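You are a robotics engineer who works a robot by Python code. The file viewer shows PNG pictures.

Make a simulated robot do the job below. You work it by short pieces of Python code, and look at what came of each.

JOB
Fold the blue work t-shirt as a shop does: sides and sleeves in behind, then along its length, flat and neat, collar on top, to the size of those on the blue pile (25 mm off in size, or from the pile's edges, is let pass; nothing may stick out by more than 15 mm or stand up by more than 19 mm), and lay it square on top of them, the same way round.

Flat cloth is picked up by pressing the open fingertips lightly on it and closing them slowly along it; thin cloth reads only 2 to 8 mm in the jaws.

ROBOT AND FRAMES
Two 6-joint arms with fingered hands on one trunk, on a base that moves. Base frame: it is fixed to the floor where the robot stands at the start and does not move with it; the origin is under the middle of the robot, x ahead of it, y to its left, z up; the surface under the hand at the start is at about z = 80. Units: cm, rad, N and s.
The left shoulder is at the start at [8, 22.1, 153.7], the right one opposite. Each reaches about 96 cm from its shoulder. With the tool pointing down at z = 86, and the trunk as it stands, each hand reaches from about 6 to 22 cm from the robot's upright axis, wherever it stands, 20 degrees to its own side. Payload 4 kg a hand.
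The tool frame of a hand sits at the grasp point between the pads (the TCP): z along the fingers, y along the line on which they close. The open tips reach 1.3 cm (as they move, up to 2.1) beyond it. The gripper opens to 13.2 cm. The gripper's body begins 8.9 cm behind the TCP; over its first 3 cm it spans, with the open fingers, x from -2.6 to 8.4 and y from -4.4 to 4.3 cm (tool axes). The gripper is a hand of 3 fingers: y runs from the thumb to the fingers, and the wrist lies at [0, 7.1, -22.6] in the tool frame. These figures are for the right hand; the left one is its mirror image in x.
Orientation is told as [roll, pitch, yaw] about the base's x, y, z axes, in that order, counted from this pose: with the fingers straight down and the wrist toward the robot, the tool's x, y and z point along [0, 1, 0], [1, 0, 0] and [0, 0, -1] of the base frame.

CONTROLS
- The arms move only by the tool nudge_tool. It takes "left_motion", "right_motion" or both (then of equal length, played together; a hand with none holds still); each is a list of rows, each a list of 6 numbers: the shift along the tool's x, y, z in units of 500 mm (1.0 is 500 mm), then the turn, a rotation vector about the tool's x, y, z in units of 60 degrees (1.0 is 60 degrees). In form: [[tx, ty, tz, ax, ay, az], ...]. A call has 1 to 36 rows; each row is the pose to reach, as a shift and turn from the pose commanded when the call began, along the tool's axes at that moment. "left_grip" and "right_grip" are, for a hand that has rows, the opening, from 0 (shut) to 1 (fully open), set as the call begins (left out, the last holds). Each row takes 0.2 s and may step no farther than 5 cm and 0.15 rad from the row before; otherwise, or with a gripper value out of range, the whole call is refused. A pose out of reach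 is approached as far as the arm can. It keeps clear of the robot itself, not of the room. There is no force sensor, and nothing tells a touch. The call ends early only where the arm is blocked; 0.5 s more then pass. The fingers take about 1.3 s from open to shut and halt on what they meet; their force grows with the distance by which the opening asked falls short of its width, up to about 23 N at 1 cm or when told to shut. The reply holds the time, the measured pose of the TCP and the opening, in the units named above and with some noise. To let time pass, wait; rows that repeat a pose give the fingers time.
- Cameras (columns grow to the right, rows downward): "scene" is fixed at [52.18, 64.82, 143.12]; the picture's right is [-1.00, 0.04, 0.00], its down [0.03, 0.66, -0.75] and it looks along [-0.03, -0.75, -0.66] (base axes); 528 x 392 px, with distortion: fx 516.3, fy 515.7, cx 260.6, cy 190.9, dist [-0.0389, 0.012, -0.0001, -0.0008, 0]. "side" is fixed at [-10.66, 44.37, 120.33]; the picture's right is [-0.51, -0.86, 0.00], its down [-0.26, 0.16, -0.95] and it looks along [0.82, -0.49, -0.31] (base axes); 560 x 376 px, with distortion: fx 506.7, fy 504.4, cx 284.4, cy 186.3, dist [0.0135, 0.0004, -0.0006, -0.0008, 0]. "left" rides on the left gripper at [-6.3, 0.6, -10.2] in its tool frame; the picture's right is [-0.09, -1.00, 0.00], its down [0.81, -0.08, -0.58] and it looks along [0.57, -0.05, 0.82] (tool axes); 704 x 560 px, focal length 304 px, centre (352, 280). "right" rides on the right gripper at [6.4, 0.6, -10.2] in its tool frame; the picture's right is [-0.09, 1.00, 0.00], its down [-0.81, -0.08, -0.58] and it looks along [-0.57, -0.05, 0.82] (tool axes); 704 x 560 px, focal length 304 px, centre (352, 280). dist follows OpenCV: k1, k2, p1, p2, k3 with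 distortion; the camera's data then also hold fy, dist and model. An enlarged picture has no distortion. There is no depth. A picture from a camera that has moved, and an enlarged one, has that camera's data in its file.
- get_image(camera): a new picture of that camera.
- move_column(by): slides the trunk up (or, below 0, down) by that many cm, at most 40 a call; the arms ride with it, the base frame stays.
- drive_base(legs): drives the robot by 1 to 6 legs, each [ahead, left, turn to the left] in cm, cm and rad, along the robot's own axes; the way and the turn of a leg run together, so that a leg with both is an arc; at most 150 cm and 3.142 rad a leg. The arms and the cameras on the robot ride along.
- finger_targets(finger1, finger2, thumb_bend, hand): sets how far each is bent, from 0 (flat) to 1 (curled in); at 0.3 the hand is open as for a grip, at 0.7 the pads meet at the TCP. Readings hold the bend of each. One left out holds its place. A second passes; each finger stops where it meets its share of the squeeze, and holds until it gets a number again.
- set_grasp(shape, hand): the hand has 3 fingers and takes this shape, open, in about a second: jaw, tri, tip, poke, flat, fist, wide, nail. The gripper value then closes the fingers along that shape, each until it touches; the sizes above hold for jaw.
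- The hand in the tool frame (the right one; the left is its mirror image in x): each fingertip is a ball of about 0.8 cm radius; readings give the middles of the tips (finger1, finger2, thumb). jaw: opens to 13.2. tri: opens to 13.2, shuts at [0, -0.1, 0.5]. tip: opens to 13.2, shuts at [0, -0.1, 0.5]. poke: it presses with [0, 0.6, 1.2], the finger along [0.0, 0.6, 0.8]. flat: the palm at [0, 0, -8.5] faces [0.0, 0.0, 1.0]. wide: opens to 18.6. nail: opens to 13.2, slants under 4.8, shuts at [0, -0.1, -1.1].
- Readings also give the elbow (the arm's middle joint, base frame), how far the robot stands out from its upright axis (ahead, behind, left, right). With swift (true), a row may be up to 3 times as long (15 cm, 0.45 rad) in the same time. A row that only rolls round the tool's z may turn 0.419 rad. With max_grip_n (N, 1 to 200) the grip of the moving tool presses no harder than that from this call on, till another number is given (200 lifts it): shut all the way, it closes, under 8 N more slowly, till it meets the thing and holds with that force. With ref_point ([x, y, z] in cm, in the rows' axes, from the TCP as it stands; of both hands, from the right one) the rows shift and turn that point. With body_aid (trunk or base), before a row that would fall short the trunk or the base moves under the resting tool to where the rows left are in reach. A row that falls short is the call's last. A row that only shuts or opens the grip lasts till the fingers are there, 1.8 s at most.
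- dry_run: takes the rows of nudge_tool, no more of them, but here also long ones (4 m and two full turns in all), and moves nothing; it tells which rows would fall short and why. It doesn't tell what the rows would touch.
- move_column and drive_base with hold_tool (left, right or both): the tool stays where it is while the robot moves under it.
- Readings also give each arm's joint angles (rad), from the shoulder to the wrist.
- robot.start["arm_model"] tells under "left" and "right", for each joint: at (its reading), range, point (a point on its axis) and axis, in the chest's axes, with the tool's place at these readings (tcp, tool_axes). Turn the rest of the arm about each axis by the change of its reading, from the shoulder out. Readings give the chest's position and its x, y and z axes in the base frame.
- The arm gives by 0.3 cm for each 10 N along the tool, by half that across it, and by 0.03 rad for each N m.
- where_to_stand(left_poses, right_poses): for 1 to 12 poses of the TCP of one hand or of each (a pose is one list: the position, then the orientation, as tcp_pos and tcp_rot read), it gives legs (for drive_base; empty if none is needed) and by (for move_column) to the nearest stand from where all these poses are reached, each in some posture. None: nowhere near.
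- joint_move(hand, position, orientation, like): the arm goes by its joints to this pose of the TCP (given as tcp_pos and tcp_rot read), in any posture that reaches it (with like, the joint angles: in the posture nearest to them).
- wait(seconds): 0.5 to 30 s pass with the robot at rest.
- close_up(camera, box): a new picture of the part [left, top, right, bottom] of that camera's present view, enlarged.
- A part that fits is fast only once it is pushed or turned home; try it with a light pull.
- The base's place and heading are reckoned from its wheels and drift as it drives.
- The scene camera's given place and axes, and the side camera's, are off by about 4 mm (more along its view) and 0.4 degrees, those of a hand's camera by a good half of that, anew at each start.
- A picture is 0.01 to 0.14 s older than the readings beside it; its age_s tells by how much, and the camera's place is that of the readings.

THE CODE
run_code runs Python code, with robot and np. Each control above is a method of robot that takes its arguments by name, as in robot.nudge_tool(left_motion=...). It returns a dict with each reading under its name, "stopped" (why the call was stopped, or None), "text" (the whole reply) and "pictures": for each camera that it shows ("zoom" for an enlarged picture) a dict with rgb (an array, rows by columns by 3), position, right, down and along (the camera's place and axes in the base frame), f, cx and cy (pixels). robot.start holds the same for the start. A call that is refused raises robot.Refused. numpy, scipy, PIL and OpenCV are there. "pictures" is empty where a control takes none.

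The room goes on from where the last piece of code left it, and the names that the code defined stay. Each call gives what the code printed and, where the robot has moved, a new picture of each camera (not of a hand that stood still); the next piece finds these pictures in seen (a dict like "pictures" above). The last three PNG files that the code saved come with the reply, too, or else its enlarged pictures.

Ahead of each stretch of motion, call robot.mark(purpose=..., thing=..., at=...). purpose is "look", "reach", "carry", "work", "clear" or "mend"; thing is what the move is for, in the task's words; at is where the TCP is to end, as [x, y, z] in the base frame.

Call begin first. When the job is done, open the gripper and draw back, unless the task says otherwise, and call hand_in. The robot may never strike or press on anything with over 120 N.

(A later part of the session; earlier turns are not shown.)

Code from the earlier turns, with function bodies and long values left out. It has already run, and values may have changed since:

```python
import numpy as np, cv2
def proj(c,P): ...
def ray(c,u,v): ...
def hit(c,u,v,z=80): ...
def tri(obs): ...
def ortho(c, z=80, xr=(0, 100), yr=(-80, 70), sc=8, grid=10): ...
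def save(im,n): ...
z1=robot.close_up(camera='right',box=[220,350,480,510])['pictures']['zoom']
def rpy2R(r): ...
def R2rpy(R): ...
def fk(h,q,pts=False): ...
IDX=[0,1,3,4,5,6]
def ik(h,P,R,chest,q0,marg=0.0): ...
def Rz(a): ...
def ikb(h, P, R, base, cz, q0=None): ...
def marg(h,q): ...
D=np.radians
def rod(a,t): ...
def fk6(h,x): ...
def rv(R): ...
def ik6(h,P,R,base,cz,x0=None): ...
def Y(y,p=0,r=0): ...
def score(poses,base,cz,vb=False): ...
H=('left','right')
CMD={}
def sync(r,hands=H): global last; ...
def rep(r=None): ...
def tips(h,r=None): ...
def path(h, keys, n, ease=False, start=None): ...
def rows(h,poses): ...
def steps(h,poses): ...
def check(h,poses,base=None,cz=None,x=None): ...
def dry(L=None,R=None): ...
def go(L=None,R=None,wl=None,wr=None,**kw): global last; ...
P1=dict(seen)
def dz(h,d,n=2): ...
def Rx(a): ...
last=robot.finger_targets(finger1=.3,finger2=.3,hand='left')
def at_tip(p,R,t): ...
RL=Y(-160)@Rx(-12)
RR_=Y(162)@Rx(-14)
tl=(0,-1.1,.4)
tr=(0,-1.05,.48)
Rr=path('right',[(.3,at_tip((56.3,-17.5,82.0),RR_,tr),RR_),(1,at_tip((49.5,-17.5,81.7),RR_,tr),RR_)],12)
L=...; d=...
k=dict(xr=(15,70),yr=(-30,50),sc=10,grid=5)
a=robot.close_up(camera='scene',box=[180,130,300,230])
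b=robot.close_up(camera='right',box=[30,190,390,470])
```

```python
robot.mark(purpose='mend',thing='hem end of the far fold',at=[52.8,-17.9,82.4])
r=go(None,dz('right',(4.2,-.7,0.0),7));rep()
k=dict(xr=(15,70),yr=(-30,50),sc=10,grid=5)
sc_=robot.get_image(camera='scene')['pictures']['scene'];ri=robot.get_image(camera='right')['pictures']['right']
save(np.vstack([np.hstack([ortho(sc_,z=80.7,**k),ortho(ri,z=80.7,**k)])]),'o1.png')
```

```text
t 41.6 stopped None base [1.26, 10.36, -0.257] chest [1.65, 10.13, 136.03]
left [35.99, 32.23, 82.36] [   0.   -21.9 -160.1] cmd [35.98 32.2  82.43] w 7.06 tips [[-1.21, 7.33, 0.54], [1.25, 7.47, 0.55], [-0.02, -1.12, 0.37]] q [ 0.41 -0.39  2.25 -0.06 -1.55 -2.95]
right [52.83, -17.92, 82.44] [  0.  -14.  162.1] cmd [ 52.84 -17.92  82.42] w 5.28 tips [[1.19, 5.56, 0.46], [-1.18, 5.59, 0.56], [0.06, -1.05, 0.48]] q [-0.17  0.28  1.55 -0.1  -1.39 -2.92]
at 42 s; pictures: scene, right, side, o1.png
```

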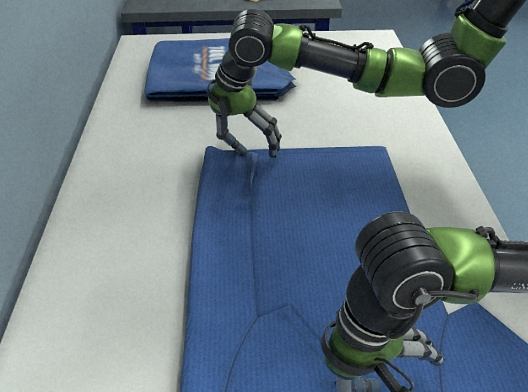

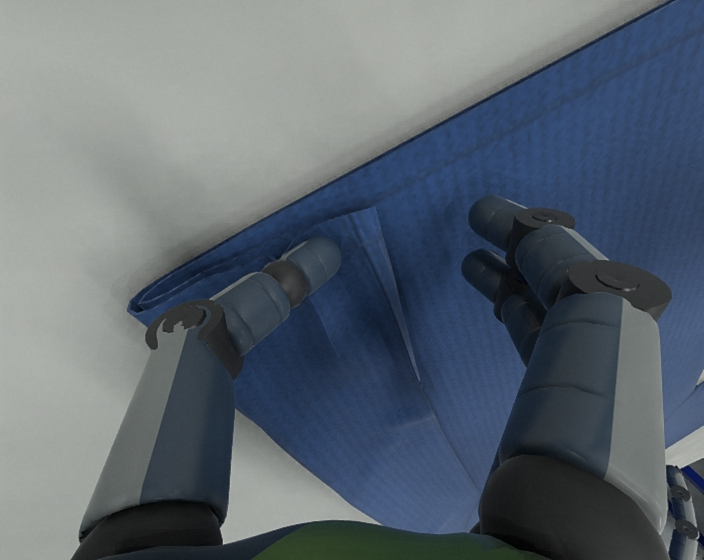

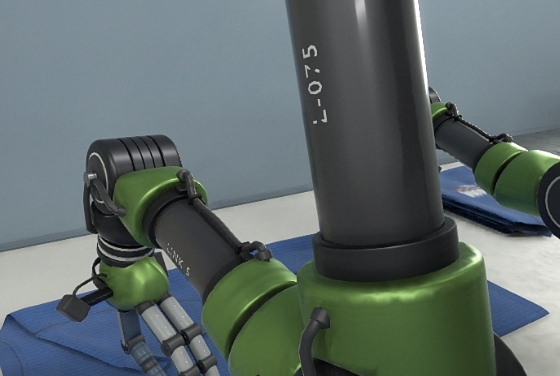

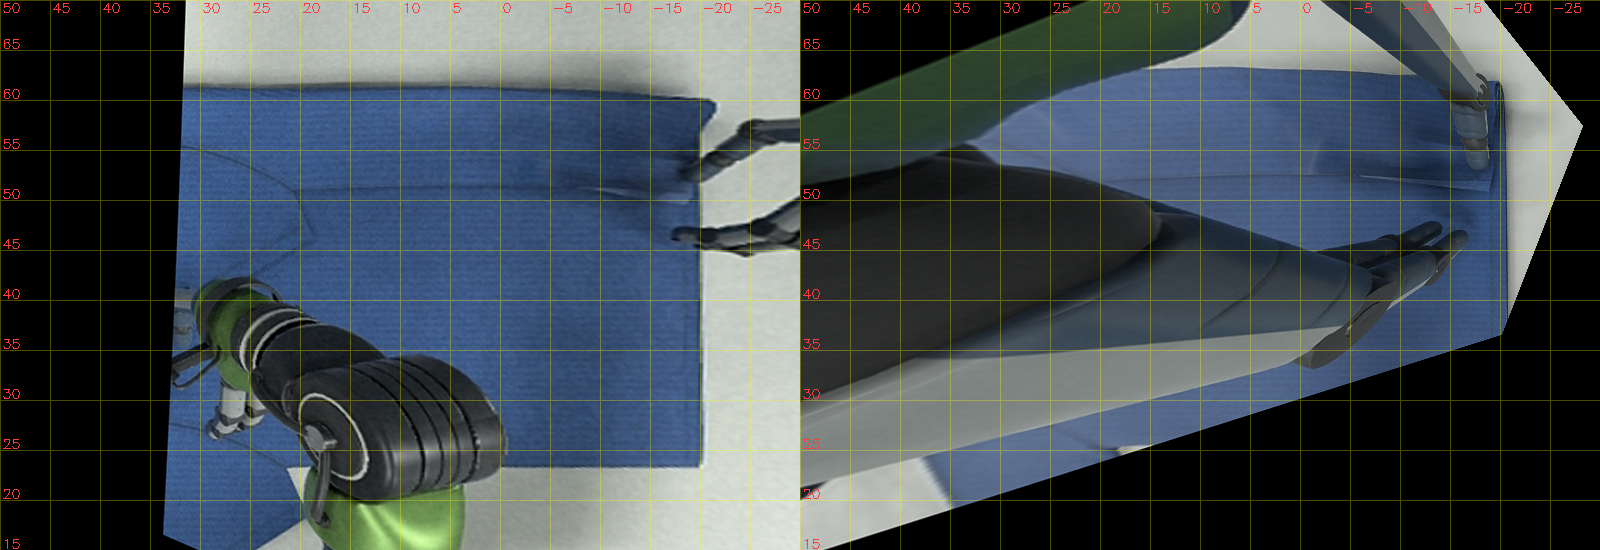

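```python
zp=robot.close_up(camera='scene',box=[130,25,320,115])['pictures']['zoom']
k=dict(xr=(35,82),yr=(-75,-32),sc=12,grid=5)
save(np.hstack([ortho(zp,z=83.7,**k),ortho(z1,z=83.7,**k),ortho(P1['right'],z=83.7,**k)]),'o1.png')
save(zp['rgb'],'a.png')
```

```text
at 42 s; pictures: o1.png, a.png
```

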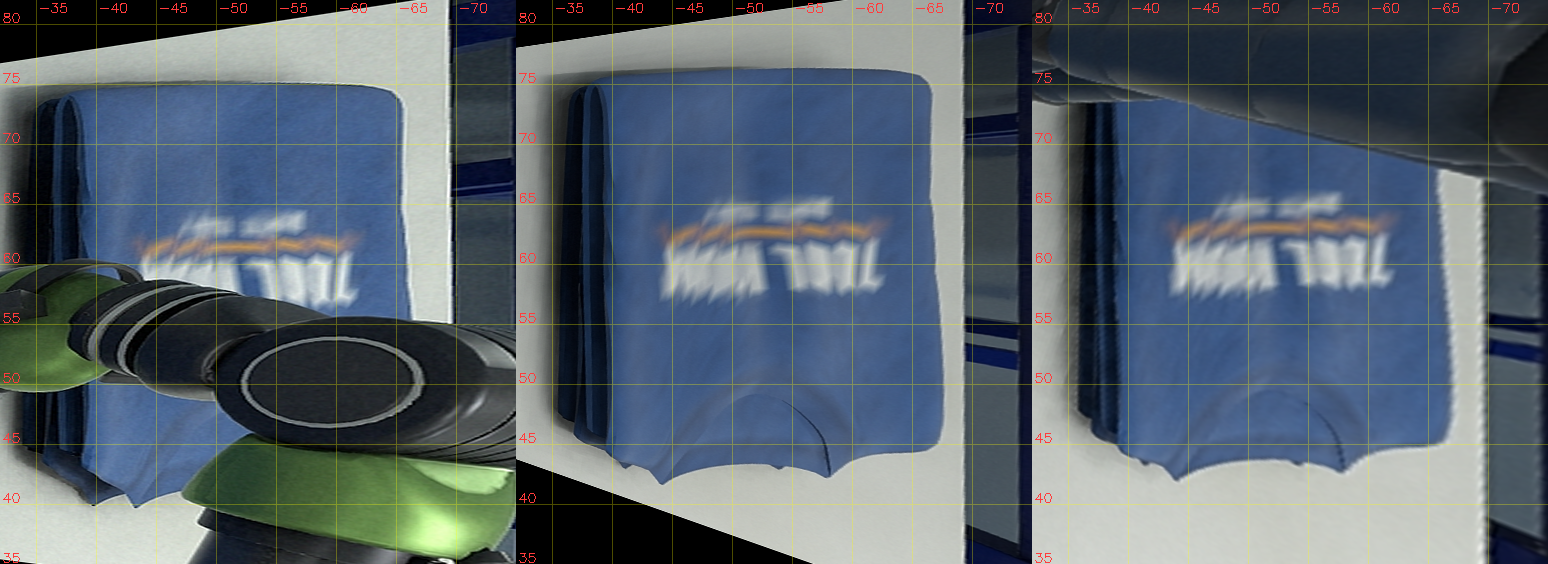

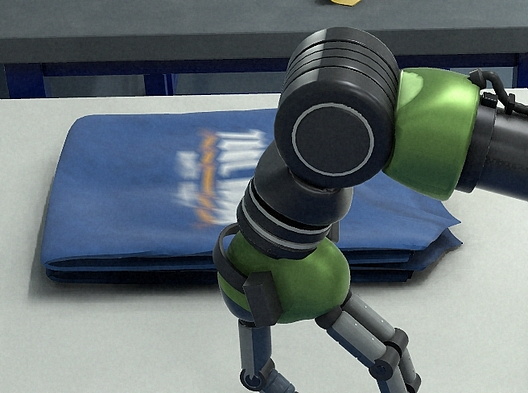

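```python
def drive_to(x,y,hd,**kw):
    b=last['robot x, y, heading'];dth=D(hd)-b[2];d=Rz(-(b[2]+dth/2))@np.array([x-b[0],y-b[1],0])
    if abs(dth)>1e-3:d*= (dth/2)/np.sin(dth/2)
    r=robot.drive_base(legs=[[float(d[0]),float(d[1]),float(dth)]],**kw);sync(r)
    if r['stopped']:print('STOPPED',r['text'])
    return r
Pl,Rl=CMD['left'];Pr,Rr0=CMD['right']
L=path('left',[(.4,Pl+[0,0,1.5],Rl),(1,Pl+[0.5,-.5,4],Rl)],6)
Rr=path('right',[(.4,Pr+[1.2,-.2,0],Rr0),(1,Pr+[1.2,-.2,4],Rr0)],6)
d=dry(L,Rr);print(d['text'][:200])
assert 'every row' in d['text']
r=go(L,Rr)
robot.mark(purpose='reach',thing='near sleeve and near hem corner of the blue t-shirt',at=[16.9,34,90])
sync(robot.move_column(by=5.0))
drive_to(-15,12,0);rep()
b=last['robot x, y, heading']
x,e,m,PP=ik6('right',(28.4,-16,91),Y(-150),b,141);print(x,e,m)
x,e,m,PP=ik6('left',(16.9,34,90),Y(-165),b,141);print(x,e,m,PP)
```

```text
every row is in reach
left fingertips at the last pose, as now bent (base frame): [[29.4, 30.5, 88.7], [30.3, 28.2, 88.7], [37.3, 32.0, 85.6]]
right fingertips at the last pose, as now bent (base fram
t 46.7 stopped None base [-15.28, 12.04, -0.007] chest [-14.72, 11.97, 140.97]
left [13.62, 41.55, 91.32] [   0.   -22.  -145.7] cmd [13.62 41.55 91.32] w 7.06 tips [[-1.21, 7.33, 0.54], [1.25, 7.47, 0.55], [-0.02, -1.12, 0.37]] q [ 0.39 -0.35  2.34 -0.07 -1.68 -2.94]
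right [43.04, -2.43, 91.39] [  0.  -14.2 176.4] cmd [43.04 -2.43 91.39] w 5.28 tips [[1.19, 5.56, 0.46], [-1.18, 5.59, 0.56], [0.06, -1.05, 0.48]] q [-0.17  0.34  1.59 -0.1  -1.48 -2.93]
[ 0.3  -0.15  2.13  0.49 -1.48  2.4 ] 0.005327131828022345 0.4337422083221316
[-0.1  -0.57  2.4  -0.25 -1.18 -2.76] 2.3793286955361905e-05 0.1673911015923295 [[ -7.05  33.89 151.41]
 [ -7.02  33.89 141.05]
 [-23.76  35.64 107.32]
 [-12.27  34.46 106.51]
 [ 10.07  32.17 112.56]
 [ 14.42  33.33 107.2 ]]
at 47 s; pictures: scene, right, left, side
```

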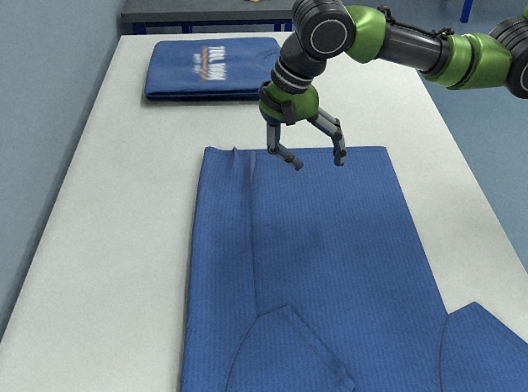

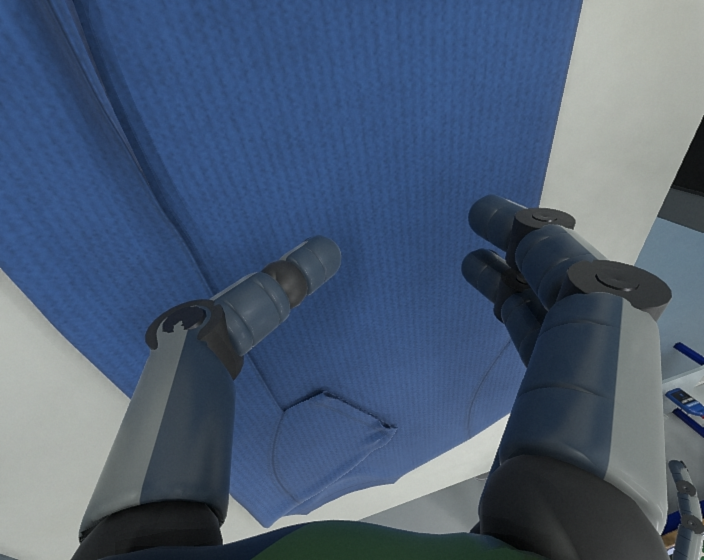

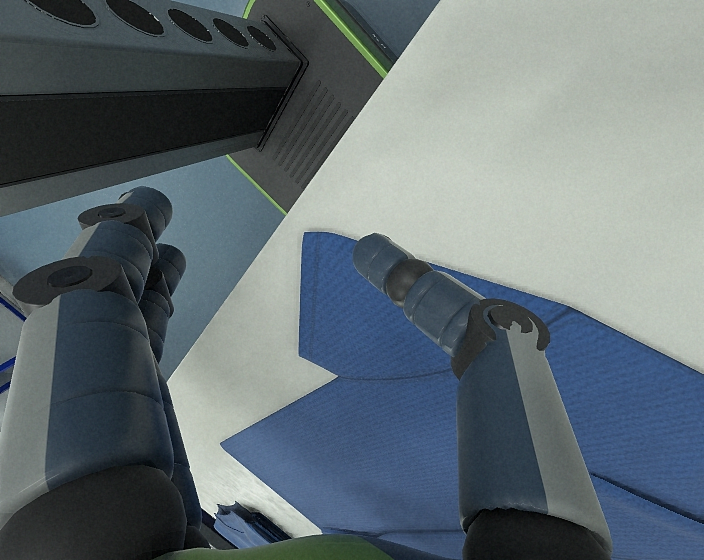

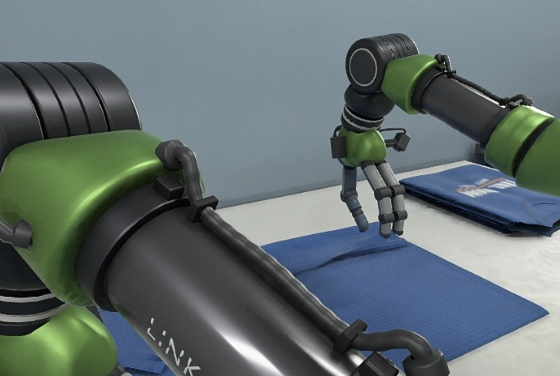

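```python
P5=dict(seen)
x,e,m,PP=ik6('right',(28.4,-16,91),Y(-150),b,141);q=np.zeros(7);q[IDX]=x
r=robot.joint_move(hand='right',position=[28.4,-16,91],orientation=[0,0,float(D(-150))],like=[float(v) for v in q]);sync(r,['right']);rep()
ri=robot.get_image(camera='right')['pictures']['right']
k=dict(xr=(5,66),yr=(-25,52),sc=10,grid=5)
save(np.hstack([ortho(P5['left'],z=80.3,**k),ortho(ri,z=80.3,**k)]),'o1.png')
a=robot.close_up(camera='side',box=[260,210,440,310]);save(a['pictures']['zoom']['rgb'],'a.png')
```

```text
t 53.1 stopped None base [-15.28, 12.04, -0.007] chest [-14.92, 11.92, 140.97]
left [13.54, 41.52, 91.36] [   0.   -21.9 -145.7] cmd [13.62 41.55 91.32] w 7.06 tips [[-1.21, 7.33, 0.54], [1.25, 7.47, 0.55], [-0.02, -1.12, 0.37]] q [ 0.38 -0.35  2.34 -0.07 -1.68 -2.94]
right [28.39, -16.07, 91.06] [   0.    -0.1 -150. ] cmd [ 28.39 -16.07  91.06] w 5.28 tips [[1.19, 5.56, 0.46], [-1.18, 5.59, 0.56], [0.06, -1.05, 0.48]] q [ 0.3  -0.15  2.14  0.5  -1.49  2.4 ]
at 53 s; pictures: scene, right, side, o1.png, a.png
```

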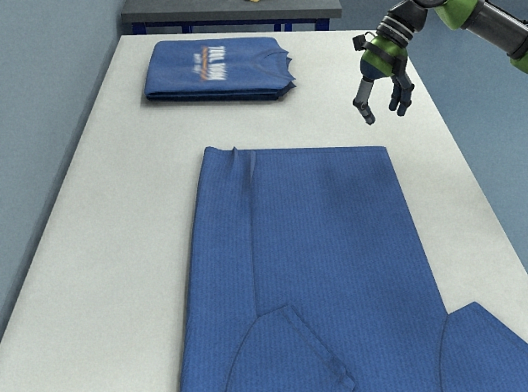

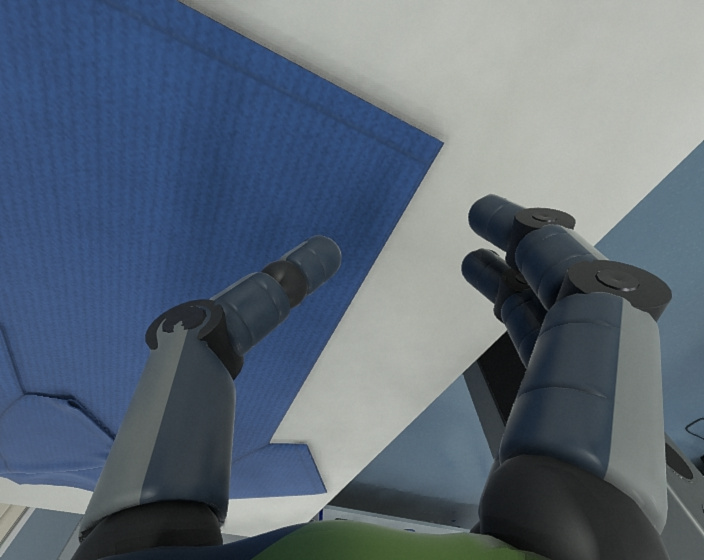

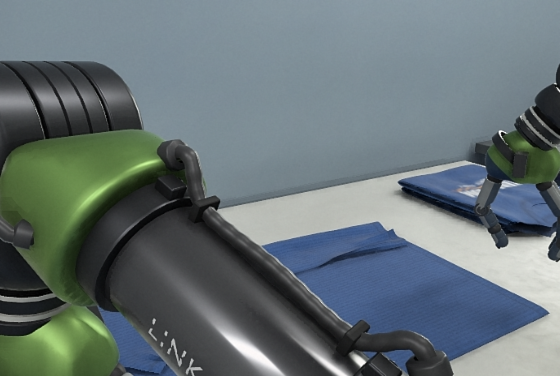

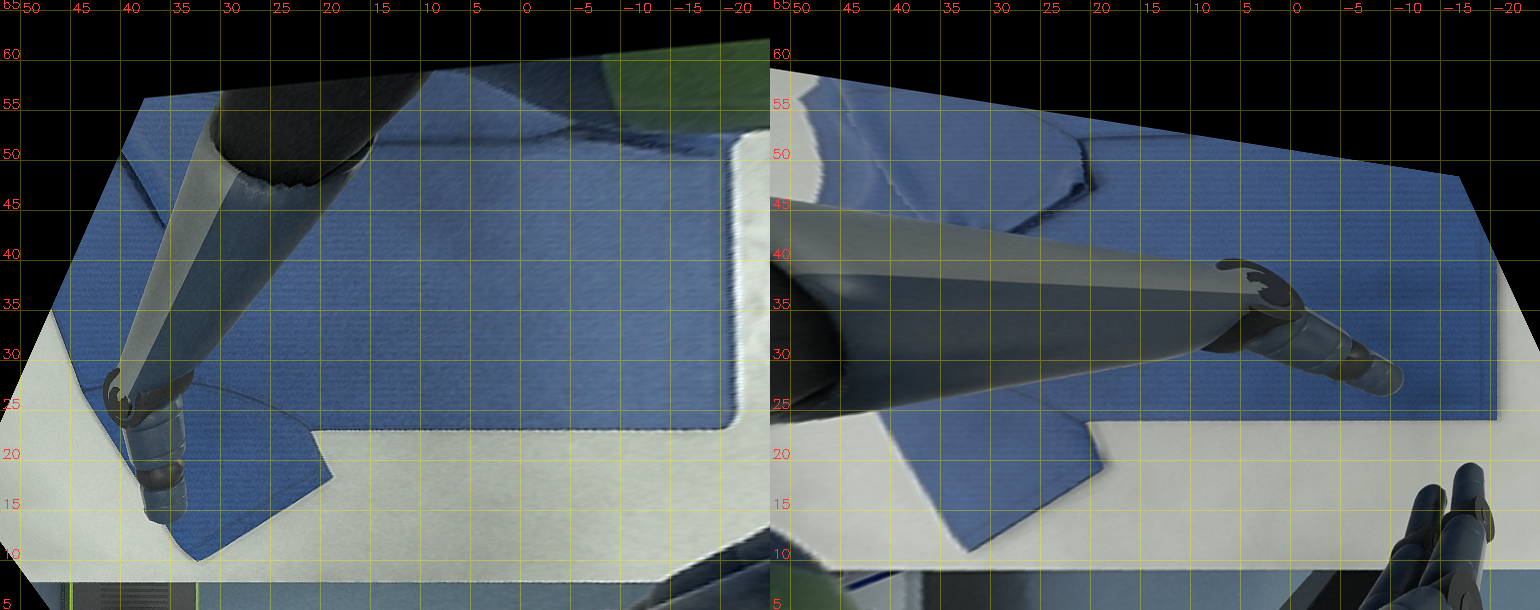

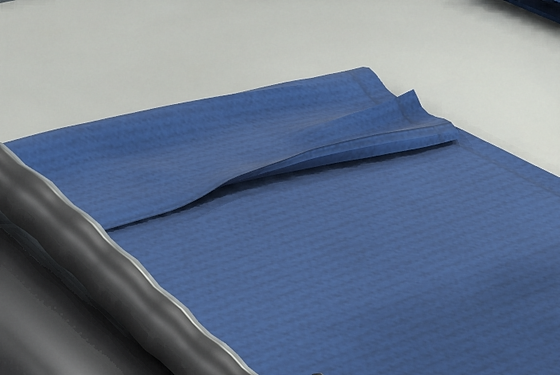

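```python
for h in H:
    last=robot.finger_targets(finger1=.485,finger2=.485,thumb_bend=.69,hand=h)
sync(last)
L=path('left',[(.65,(16.35,33.4,85.5),Y(-165)),(1,(16.35,33.4,82.0),Y(-165))],10)
Rr=path('right',[(.65,(28.6,-16.55,85),Y(-150)),(1,(28.6,-16.55,82.0),Y(-150))],10)
check('left',L);check('right',Rr);d=dry(L,Rr);print(d['text'])
assert 'every row' in d['text']
r=go(L,Rr);rep();print(tips('left'),tips('right'))
```

```text
left steps (np.float64(2.27), np.float64(0.125)) err 0.00 margin 0.10 elbow z 105 wrist x 14
right steps (np.float64(0.98), np.float64(0.001)) err 0.00 margin 0.46 elbow z 103 wrist x 22
every row is in reach
left fingertips at the last pose, as now bent (base frame): [[11.7, 33.4, 81.5], [12.4, 31.1, 81.5], [17.4, 33.7, 81.6]]
right fingertips at the last pose, as now bent (base frame): [[25.3, -19.8, 81.4], [24.1, -17.7, 81.4], [29.6, -15.9, 81.5]]
t 58.1 stopped None base [-15.28, 12.04, -0.007] chest [-14.96, 11.92, 140.97]
left [16.37, 33.37, 81.97] [   0.     0.  -164.9] cmd [16.35 33.4  82.  ] w 4.18 tips [[-1.22, 4.48, 0.48], [1.19, 4.38, 0.5], [-0.02, -1.12, 0.37]] q [-0.14 -0.59  2.18 -0.32 -0.96 -2.63]
right [28.59, -16.55, 82.01] [   0.    -0.1 -150. ] cmd [ 28.6  -16.55  82.  ] w 4.22 tips [[1.28, 4.45, 0.54], [-1.19, 4.48, 0.53], [0.06, -1.05, 0.48]] q [ 0.31 -0.18  1.9   0.53 -1.25  2.25]
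[[11.73 33.38 81.49]
 [12.45 31.08 81.47]
 [17.45 33.68 81.6 ]] [[ 25.38 -19.88  81.48]
 [ 24.11 -17.76  81.49]
 [ 29.53 -16.08  81.53]]
at 58 s; pictures: scene, right, left, side
```

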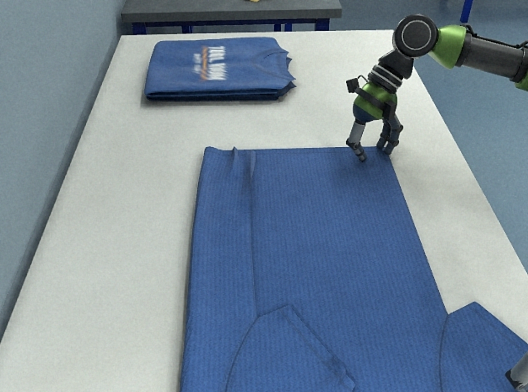

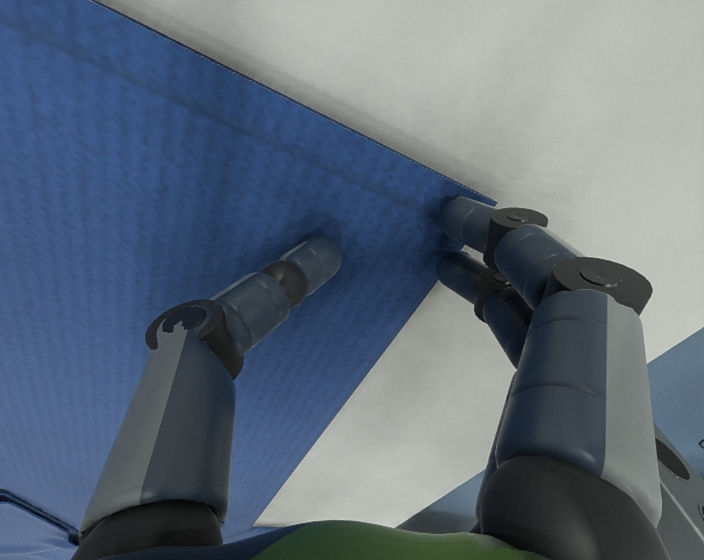

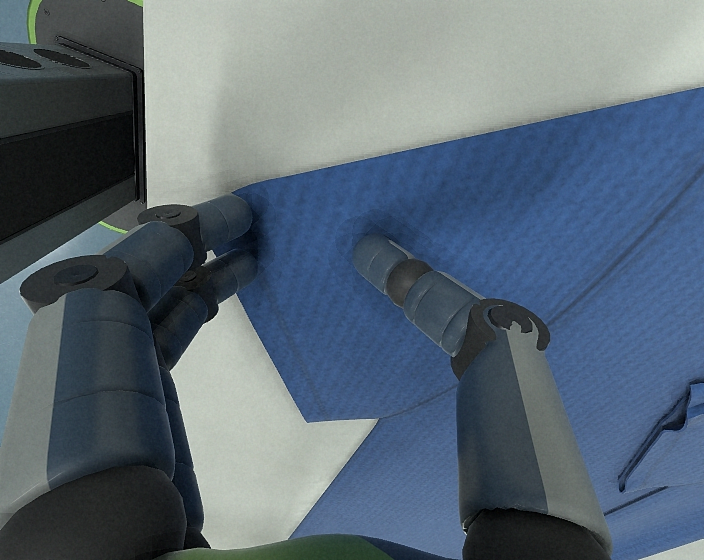

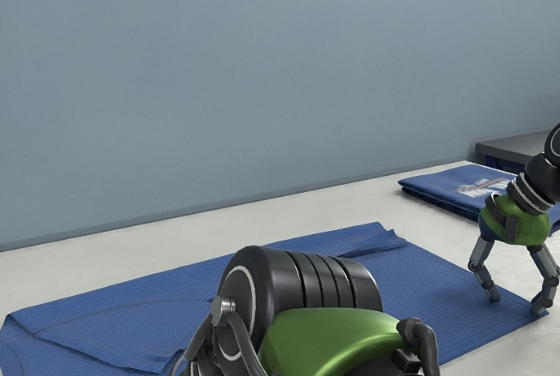

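```python
robot.mark(purpose='work',thing='pinch the near sleeve and hem corner',at=[16.35,33.4,81.4])
r=go(dz('left',-.6),dz('right',-.58));rep()
for h in H:
    for bb in (.6,.72):
        r=robot.finger_targets(finger1=bb,finger2=bb,hand=h);last=r
    print(h,r[h+'_tcp_pos'],r[h+'_grip_width'],r[h+'_fingertips'],r[h+'_bend'])
```

```text
t 58.8 stopped None base [-15.27, 12.04, -0.007] chest [-15.03, 11.94, 140.99]
left [16.36, 33.37, 81.57] [   0.1    0.1 -164.9] cmd [16.35 33.4  81.4 ] w 4.16 tips [[-1.22, 4.48, 0.48], [1.19, 4.38, 0.5], [-0.02, -1.12, 0.37]] q [-0.14 -0.59  2.17 -0.32 -0.94 -2.63]
right [28.6, -16.57, 81.58] [   0.    -0.1 -150. ] cmd [ 28.6  -16.55  81.42] w 4.22 tips [[1.28, 4.45, 0.54], [-1.19, 4.48, 0.53], [0.06, -1.05, 0.48]] q [ 0.31 -0.18  1.89  0.53 -1.24  2.24]
left [16.34, 33.36, 81.56] 0.64 [[-1.25, 0.73, 0.35], [1.21, 0.7, 0.42], [-0.02, -1.12, 0.37]] [0.71, 0.71, 0.68]
right [28.59, -16.57, 81.54] 0.59 [[1.18, 0.61, 0.31], [-1.16, 0.75, 0.35], [0.06, -1.05, 0.48]] [0.71, 0.71, 0.69]
at 62 s; pictures: scene, right, left, side
```

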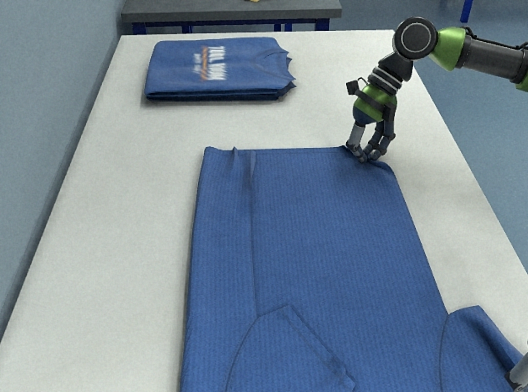

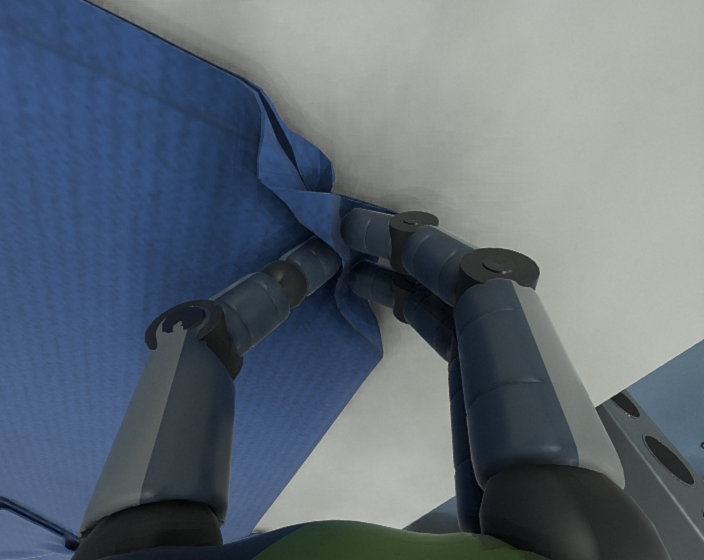

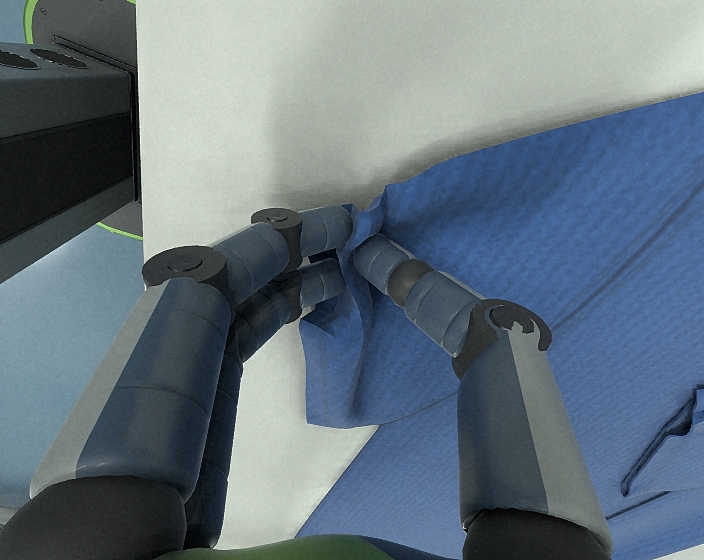

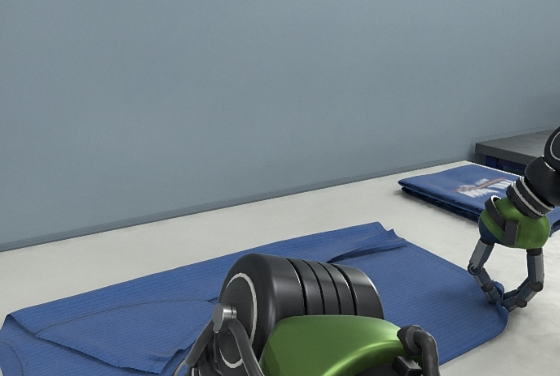

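```python
robot.mark(purpose='work',thing='fold the near side and sleeve in',at=[51,33.4,84])
r=go(dz('left',0.15,2),dz('right',0.15,2),wl=0,wr=0)
L=path('left',[(.14,(18.8,33.4,87),Y(-164)),(.32,(25.5,33.4,93.5),Y(-160)),(.5,(34.2,33.4,96.8),Y(-160)),(.68,(42,33.4,94),Y(-161)),(.85,(48,33.4,88.7),Y(-162)),(1,(51,33.4,84.2),Y(-163))],19)
Rr=path('right',[(.14,(29.3,-16.55,83.5),Y(-153)),(.32,(31.3,-16.55,85.4),Y(-157)),(.5,(34.2,-16.6,86.3),Y(-162)),(.68,(36.4,-16.7,85.8),Y(-166)),(.85,(38.1,-16.8,84.6),Y(-169)),(1,(39.1,-16.9,83.4),Y(-172))],19)
check('left',L);check('right',Rr);d=dry(L,Rr);print(d['text'])
assert 'every row' in d['text']
r=go(L,Rr);rep()
k=dict(xr=(25,70),yr=(-28,52),sc=10,grid=5)
g=lambda c:robot.get_image(camera=c)['pictures'][c]
save(np.vstack([np.hstack([ortho(g('scene'),z=80.8,**k),ortho(g('side'),z=80.8,**k)]),np.hstack([ortho(g('left'),z=80.8,**k),ortho(g('right'),z=80.8,**k)])]),'o1.png')
```

```text
left steps (np.float64(2.9), np.float64(0.027)) err 0.00 margin 0.22 elbow z 103 wrist x 44
right steps (np.float64(0.96), np.float64(0.027)) err 0.01 margin 0.23 elbow z 103 wrist x 32
every row is in reach
left fingertips at the last pose, as now bent (base frame): [[50.3, 34.4, 83.6], [50.9, 32.1, 83.7], [52.0, 33.7, 83.7]]
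right fingertips at the last pose, as now bent (base frame): [[39.0, -18.1, 82.9], [38.6, -15.7, 82.9], [40.1, -16.7, 83.0]]
t 67.8 stopped None base [-15.28, 12.04, -0.007] chest [-14.68, 11.91, 140.97]
left [51.06, 33.39, 84.15] [   0.    -0.3 -162.8] cmd [51.  33.4 84.2] w 0.0 tips [[-1.23, 0.38, 0.5], [1.2, 0.44, 0.54], [-0.02, -0.98, 0.51]] q [-0.04  0.36  1.32 -0.26 -1.02 -2.73]
right [39.15, -16.89, 83.39] [   0.     0.4 -171.8] cmd [ 39.1 -16.9  83.4] w 0.0 tips [[1.23, 0.28, 0.45], [-1.23, 0.35, 0.41], [0.01, -0.8, 0.44]] q [ 0.19  0.04  1.71  0.24 -1.08  2.77]
at 68 s; pictures: scene, right, left, side, o1.png
```

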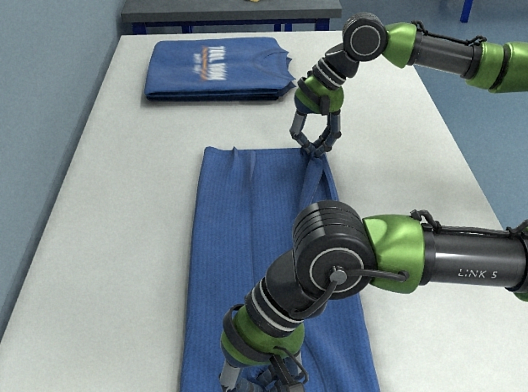

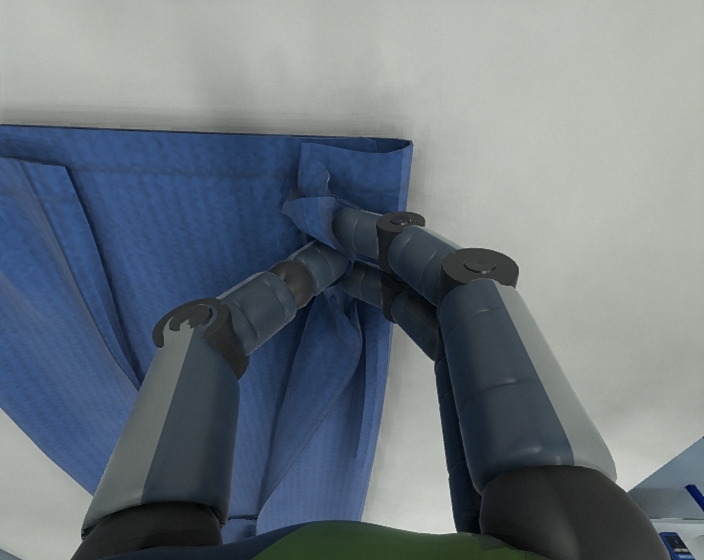

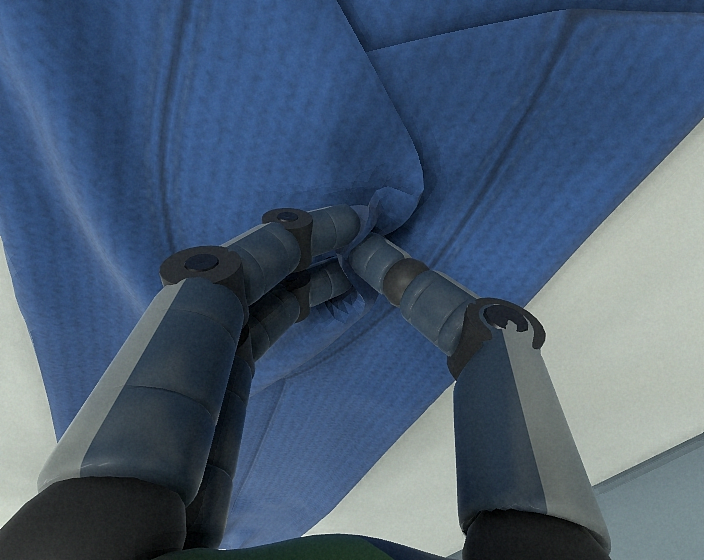

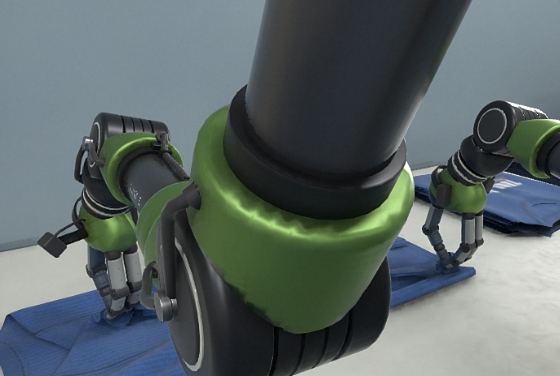

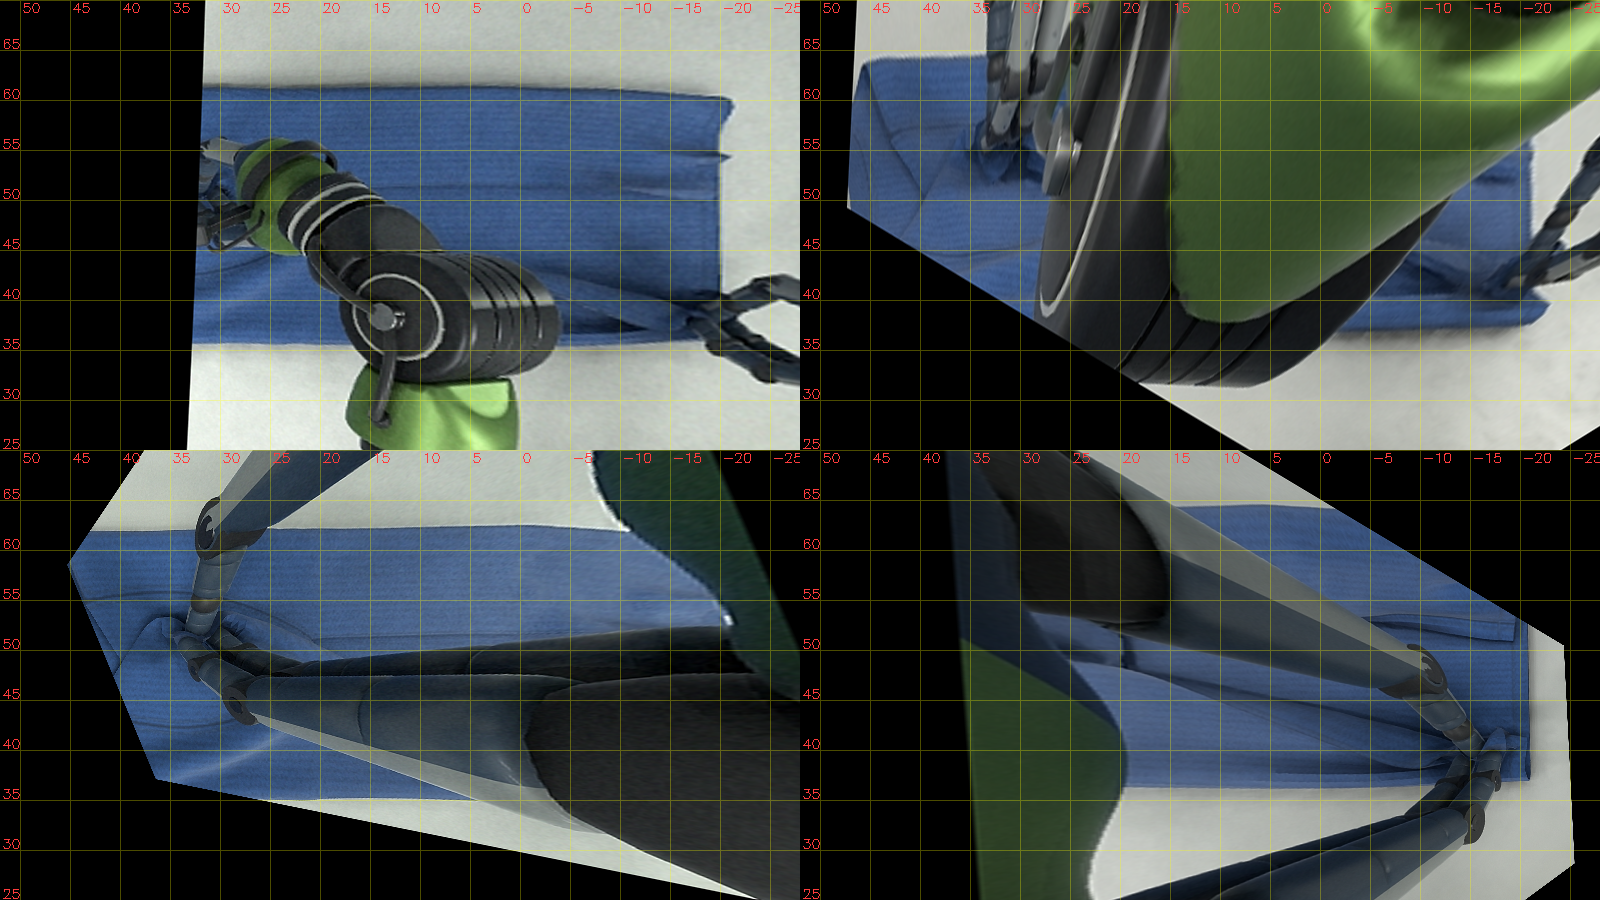

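```python
L=path('left',[(.5,(46.2,33.4,87.5),Y(-163)),(1,(48.2,33.4,84.2),Y(-163))],9)
Rr=path('right',[(.5,(36.0,-16.9,84.4),Y(-172)),(1,(36.9,-16.9,83.3),Y(-172))],9)
r=go(L,Rr);rep()
def four(z=80.8,k=dict(xr=(25,70),yr=(-28,52),sc=10,grid=5),n='o1.png'):
    save(np.vstack([np.hstack([ortho(g('scene'),z=z,**k),ortho(g('side'),z=z,**k)]),np.hstack([ortho(g('left'),z=z,**k),ortho(g('right'),z=z,**k)])]),n)
four()
```

```text
t 70.8 stopped None base [-15.28, 12.04, -0.007] chest [-14.77, 11.91, 140.97]
left [48.19, 33.35, 84.22] [   0.    -0.2 -162.8] cmd [48.2 33.4 84.2] w 0.0 tips [[-1.23, 0.38, 0.5], [1.2, 0.44, 0.54], [-0.02, -0.98, 0.51]] q [-0.05  0.28  1.44 -0.26 -1.06 -2.74]
right [36.93, -16.83, 83.27] [   0.     0.  -171.8] cmd [ 36.9 -16.9  83.3] w 0.0 tips [[1.23, 0.28, 0.45], [-1.23, 0.35, 0.41], [0.01, -0.8, 0.44]] q [ 0.2  -0.01  1.76  0.25 -1.1   2.76]
at 71 s; pictures: scene, right, left, side, o1.png
```

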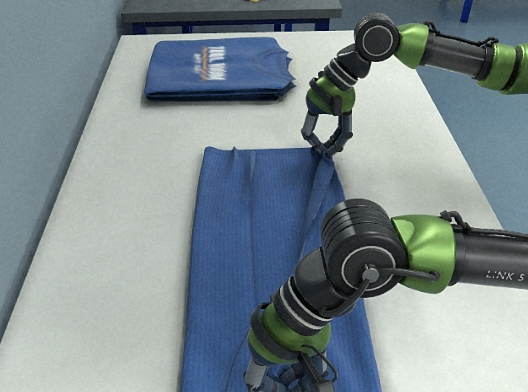

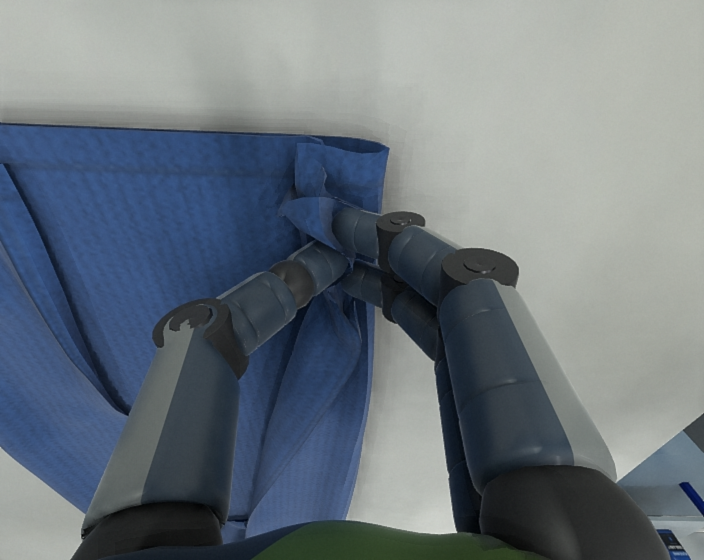

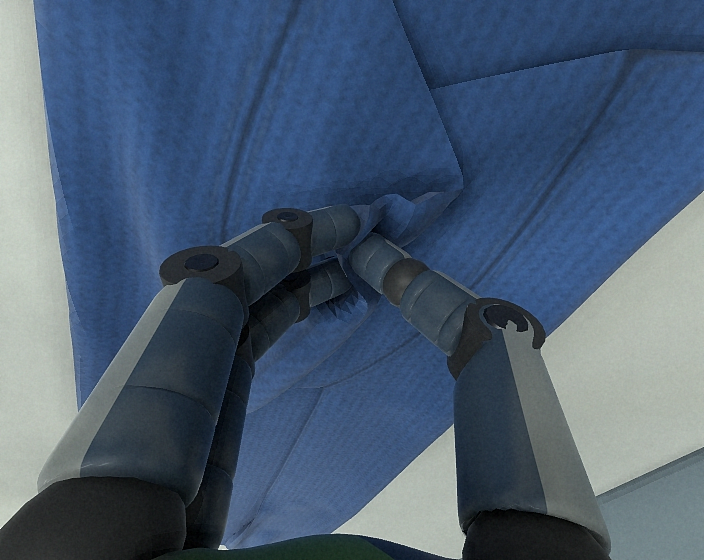

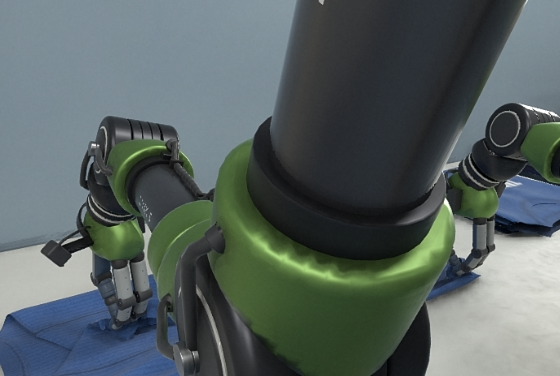

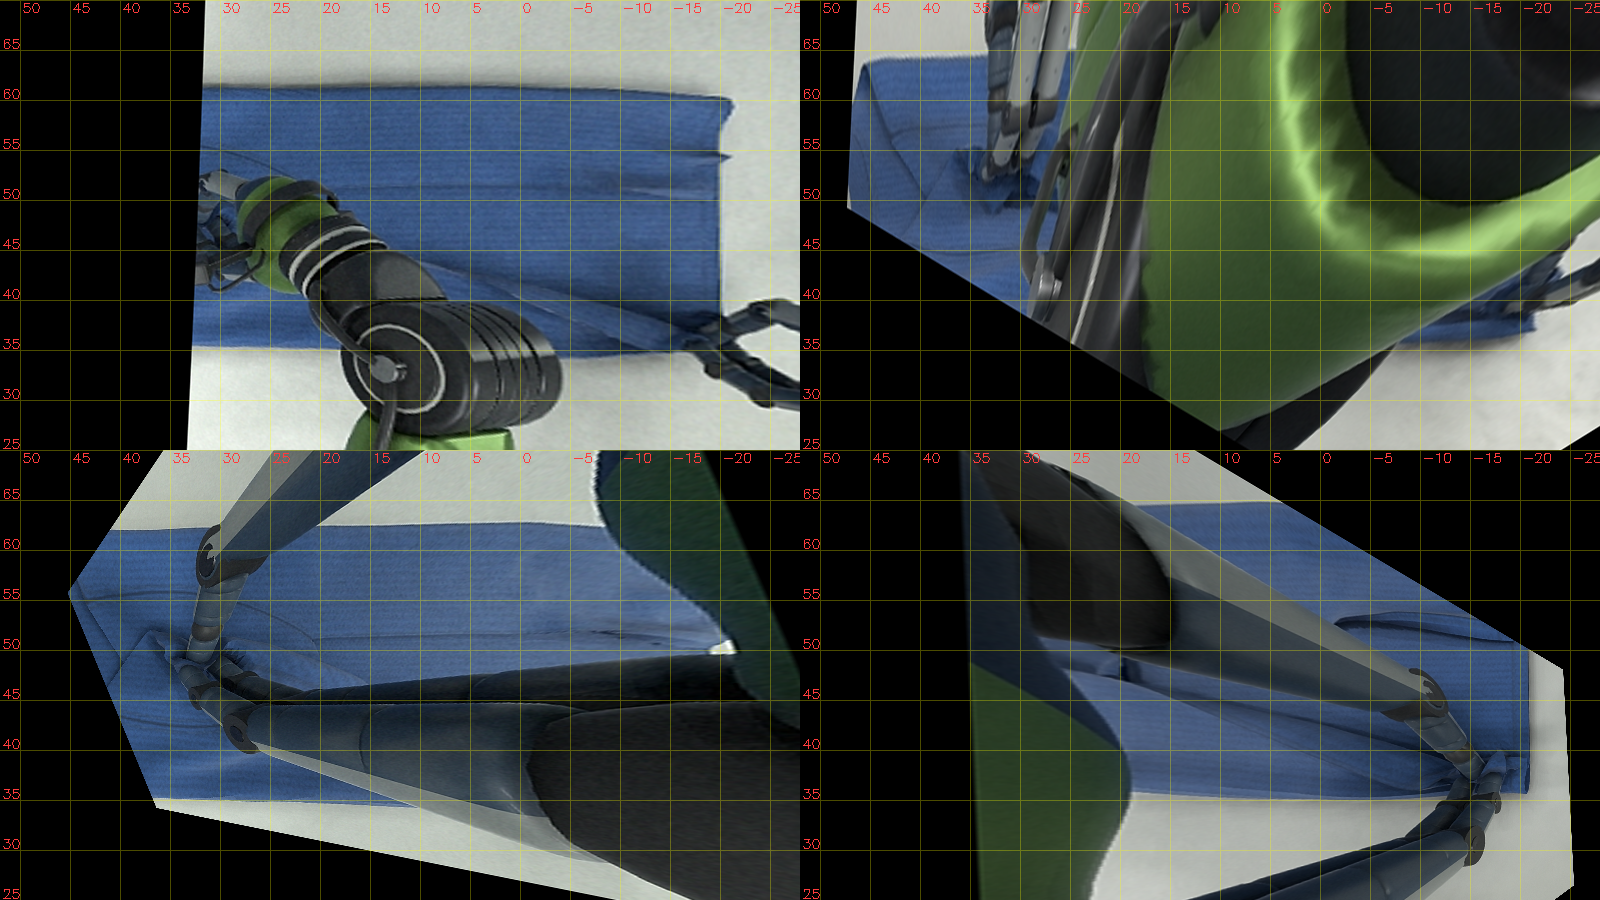

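```python
robot.mark(purpose='mend',thing='near fold at the sleeve',at=[48.5,33.4,84.2])
L=path('left',[(.22,(42.5,33.4,91),Y(-162)),(.48,(34.5,33.4,94.8),Y(-161)),(.76,(43,33.4,91.5),Y(-162)),(1,(48.5,33.4,84.2),Y(-163))],16)
check('left',L)
r=go(L,None);rep();four()
```

```text
left steps (np.float64(2.76), np.float64(0.005)) err 0.00 margin 0.22 elbow z 103 wrist x 42
t 74.6 stopped None base [-15.27, 12.04, -0.007] chest [-14.73, 11.91, 140.97]
left [48.51, 33.37, 84.19] [  -0.1   -0.2 -163. ] cmd [48.5 33.4 84.2] w 0.0 tips [[-1.23, 0.38, 0.5], [1.2, 0.44, 0.54], [-0.02, -0.98, 0.51]] q [-0.05  0.28  1.42 -0.26 -1.06 -2.74]
right [36.92, -16.84, 83.3] [   0.     0.  -171.8] cmd [ 36.9 -16.9  83.3] w 0.0 tips [[1.23, 0.28, 0.45], [-1.23, 0.35, 0.41], [0.01, -0.8, 0.44]] q [ 0.2  -0.01  1.77  0.25 -1.1   2.76]
at 75 s; pictures: scene, side, o1.png
```

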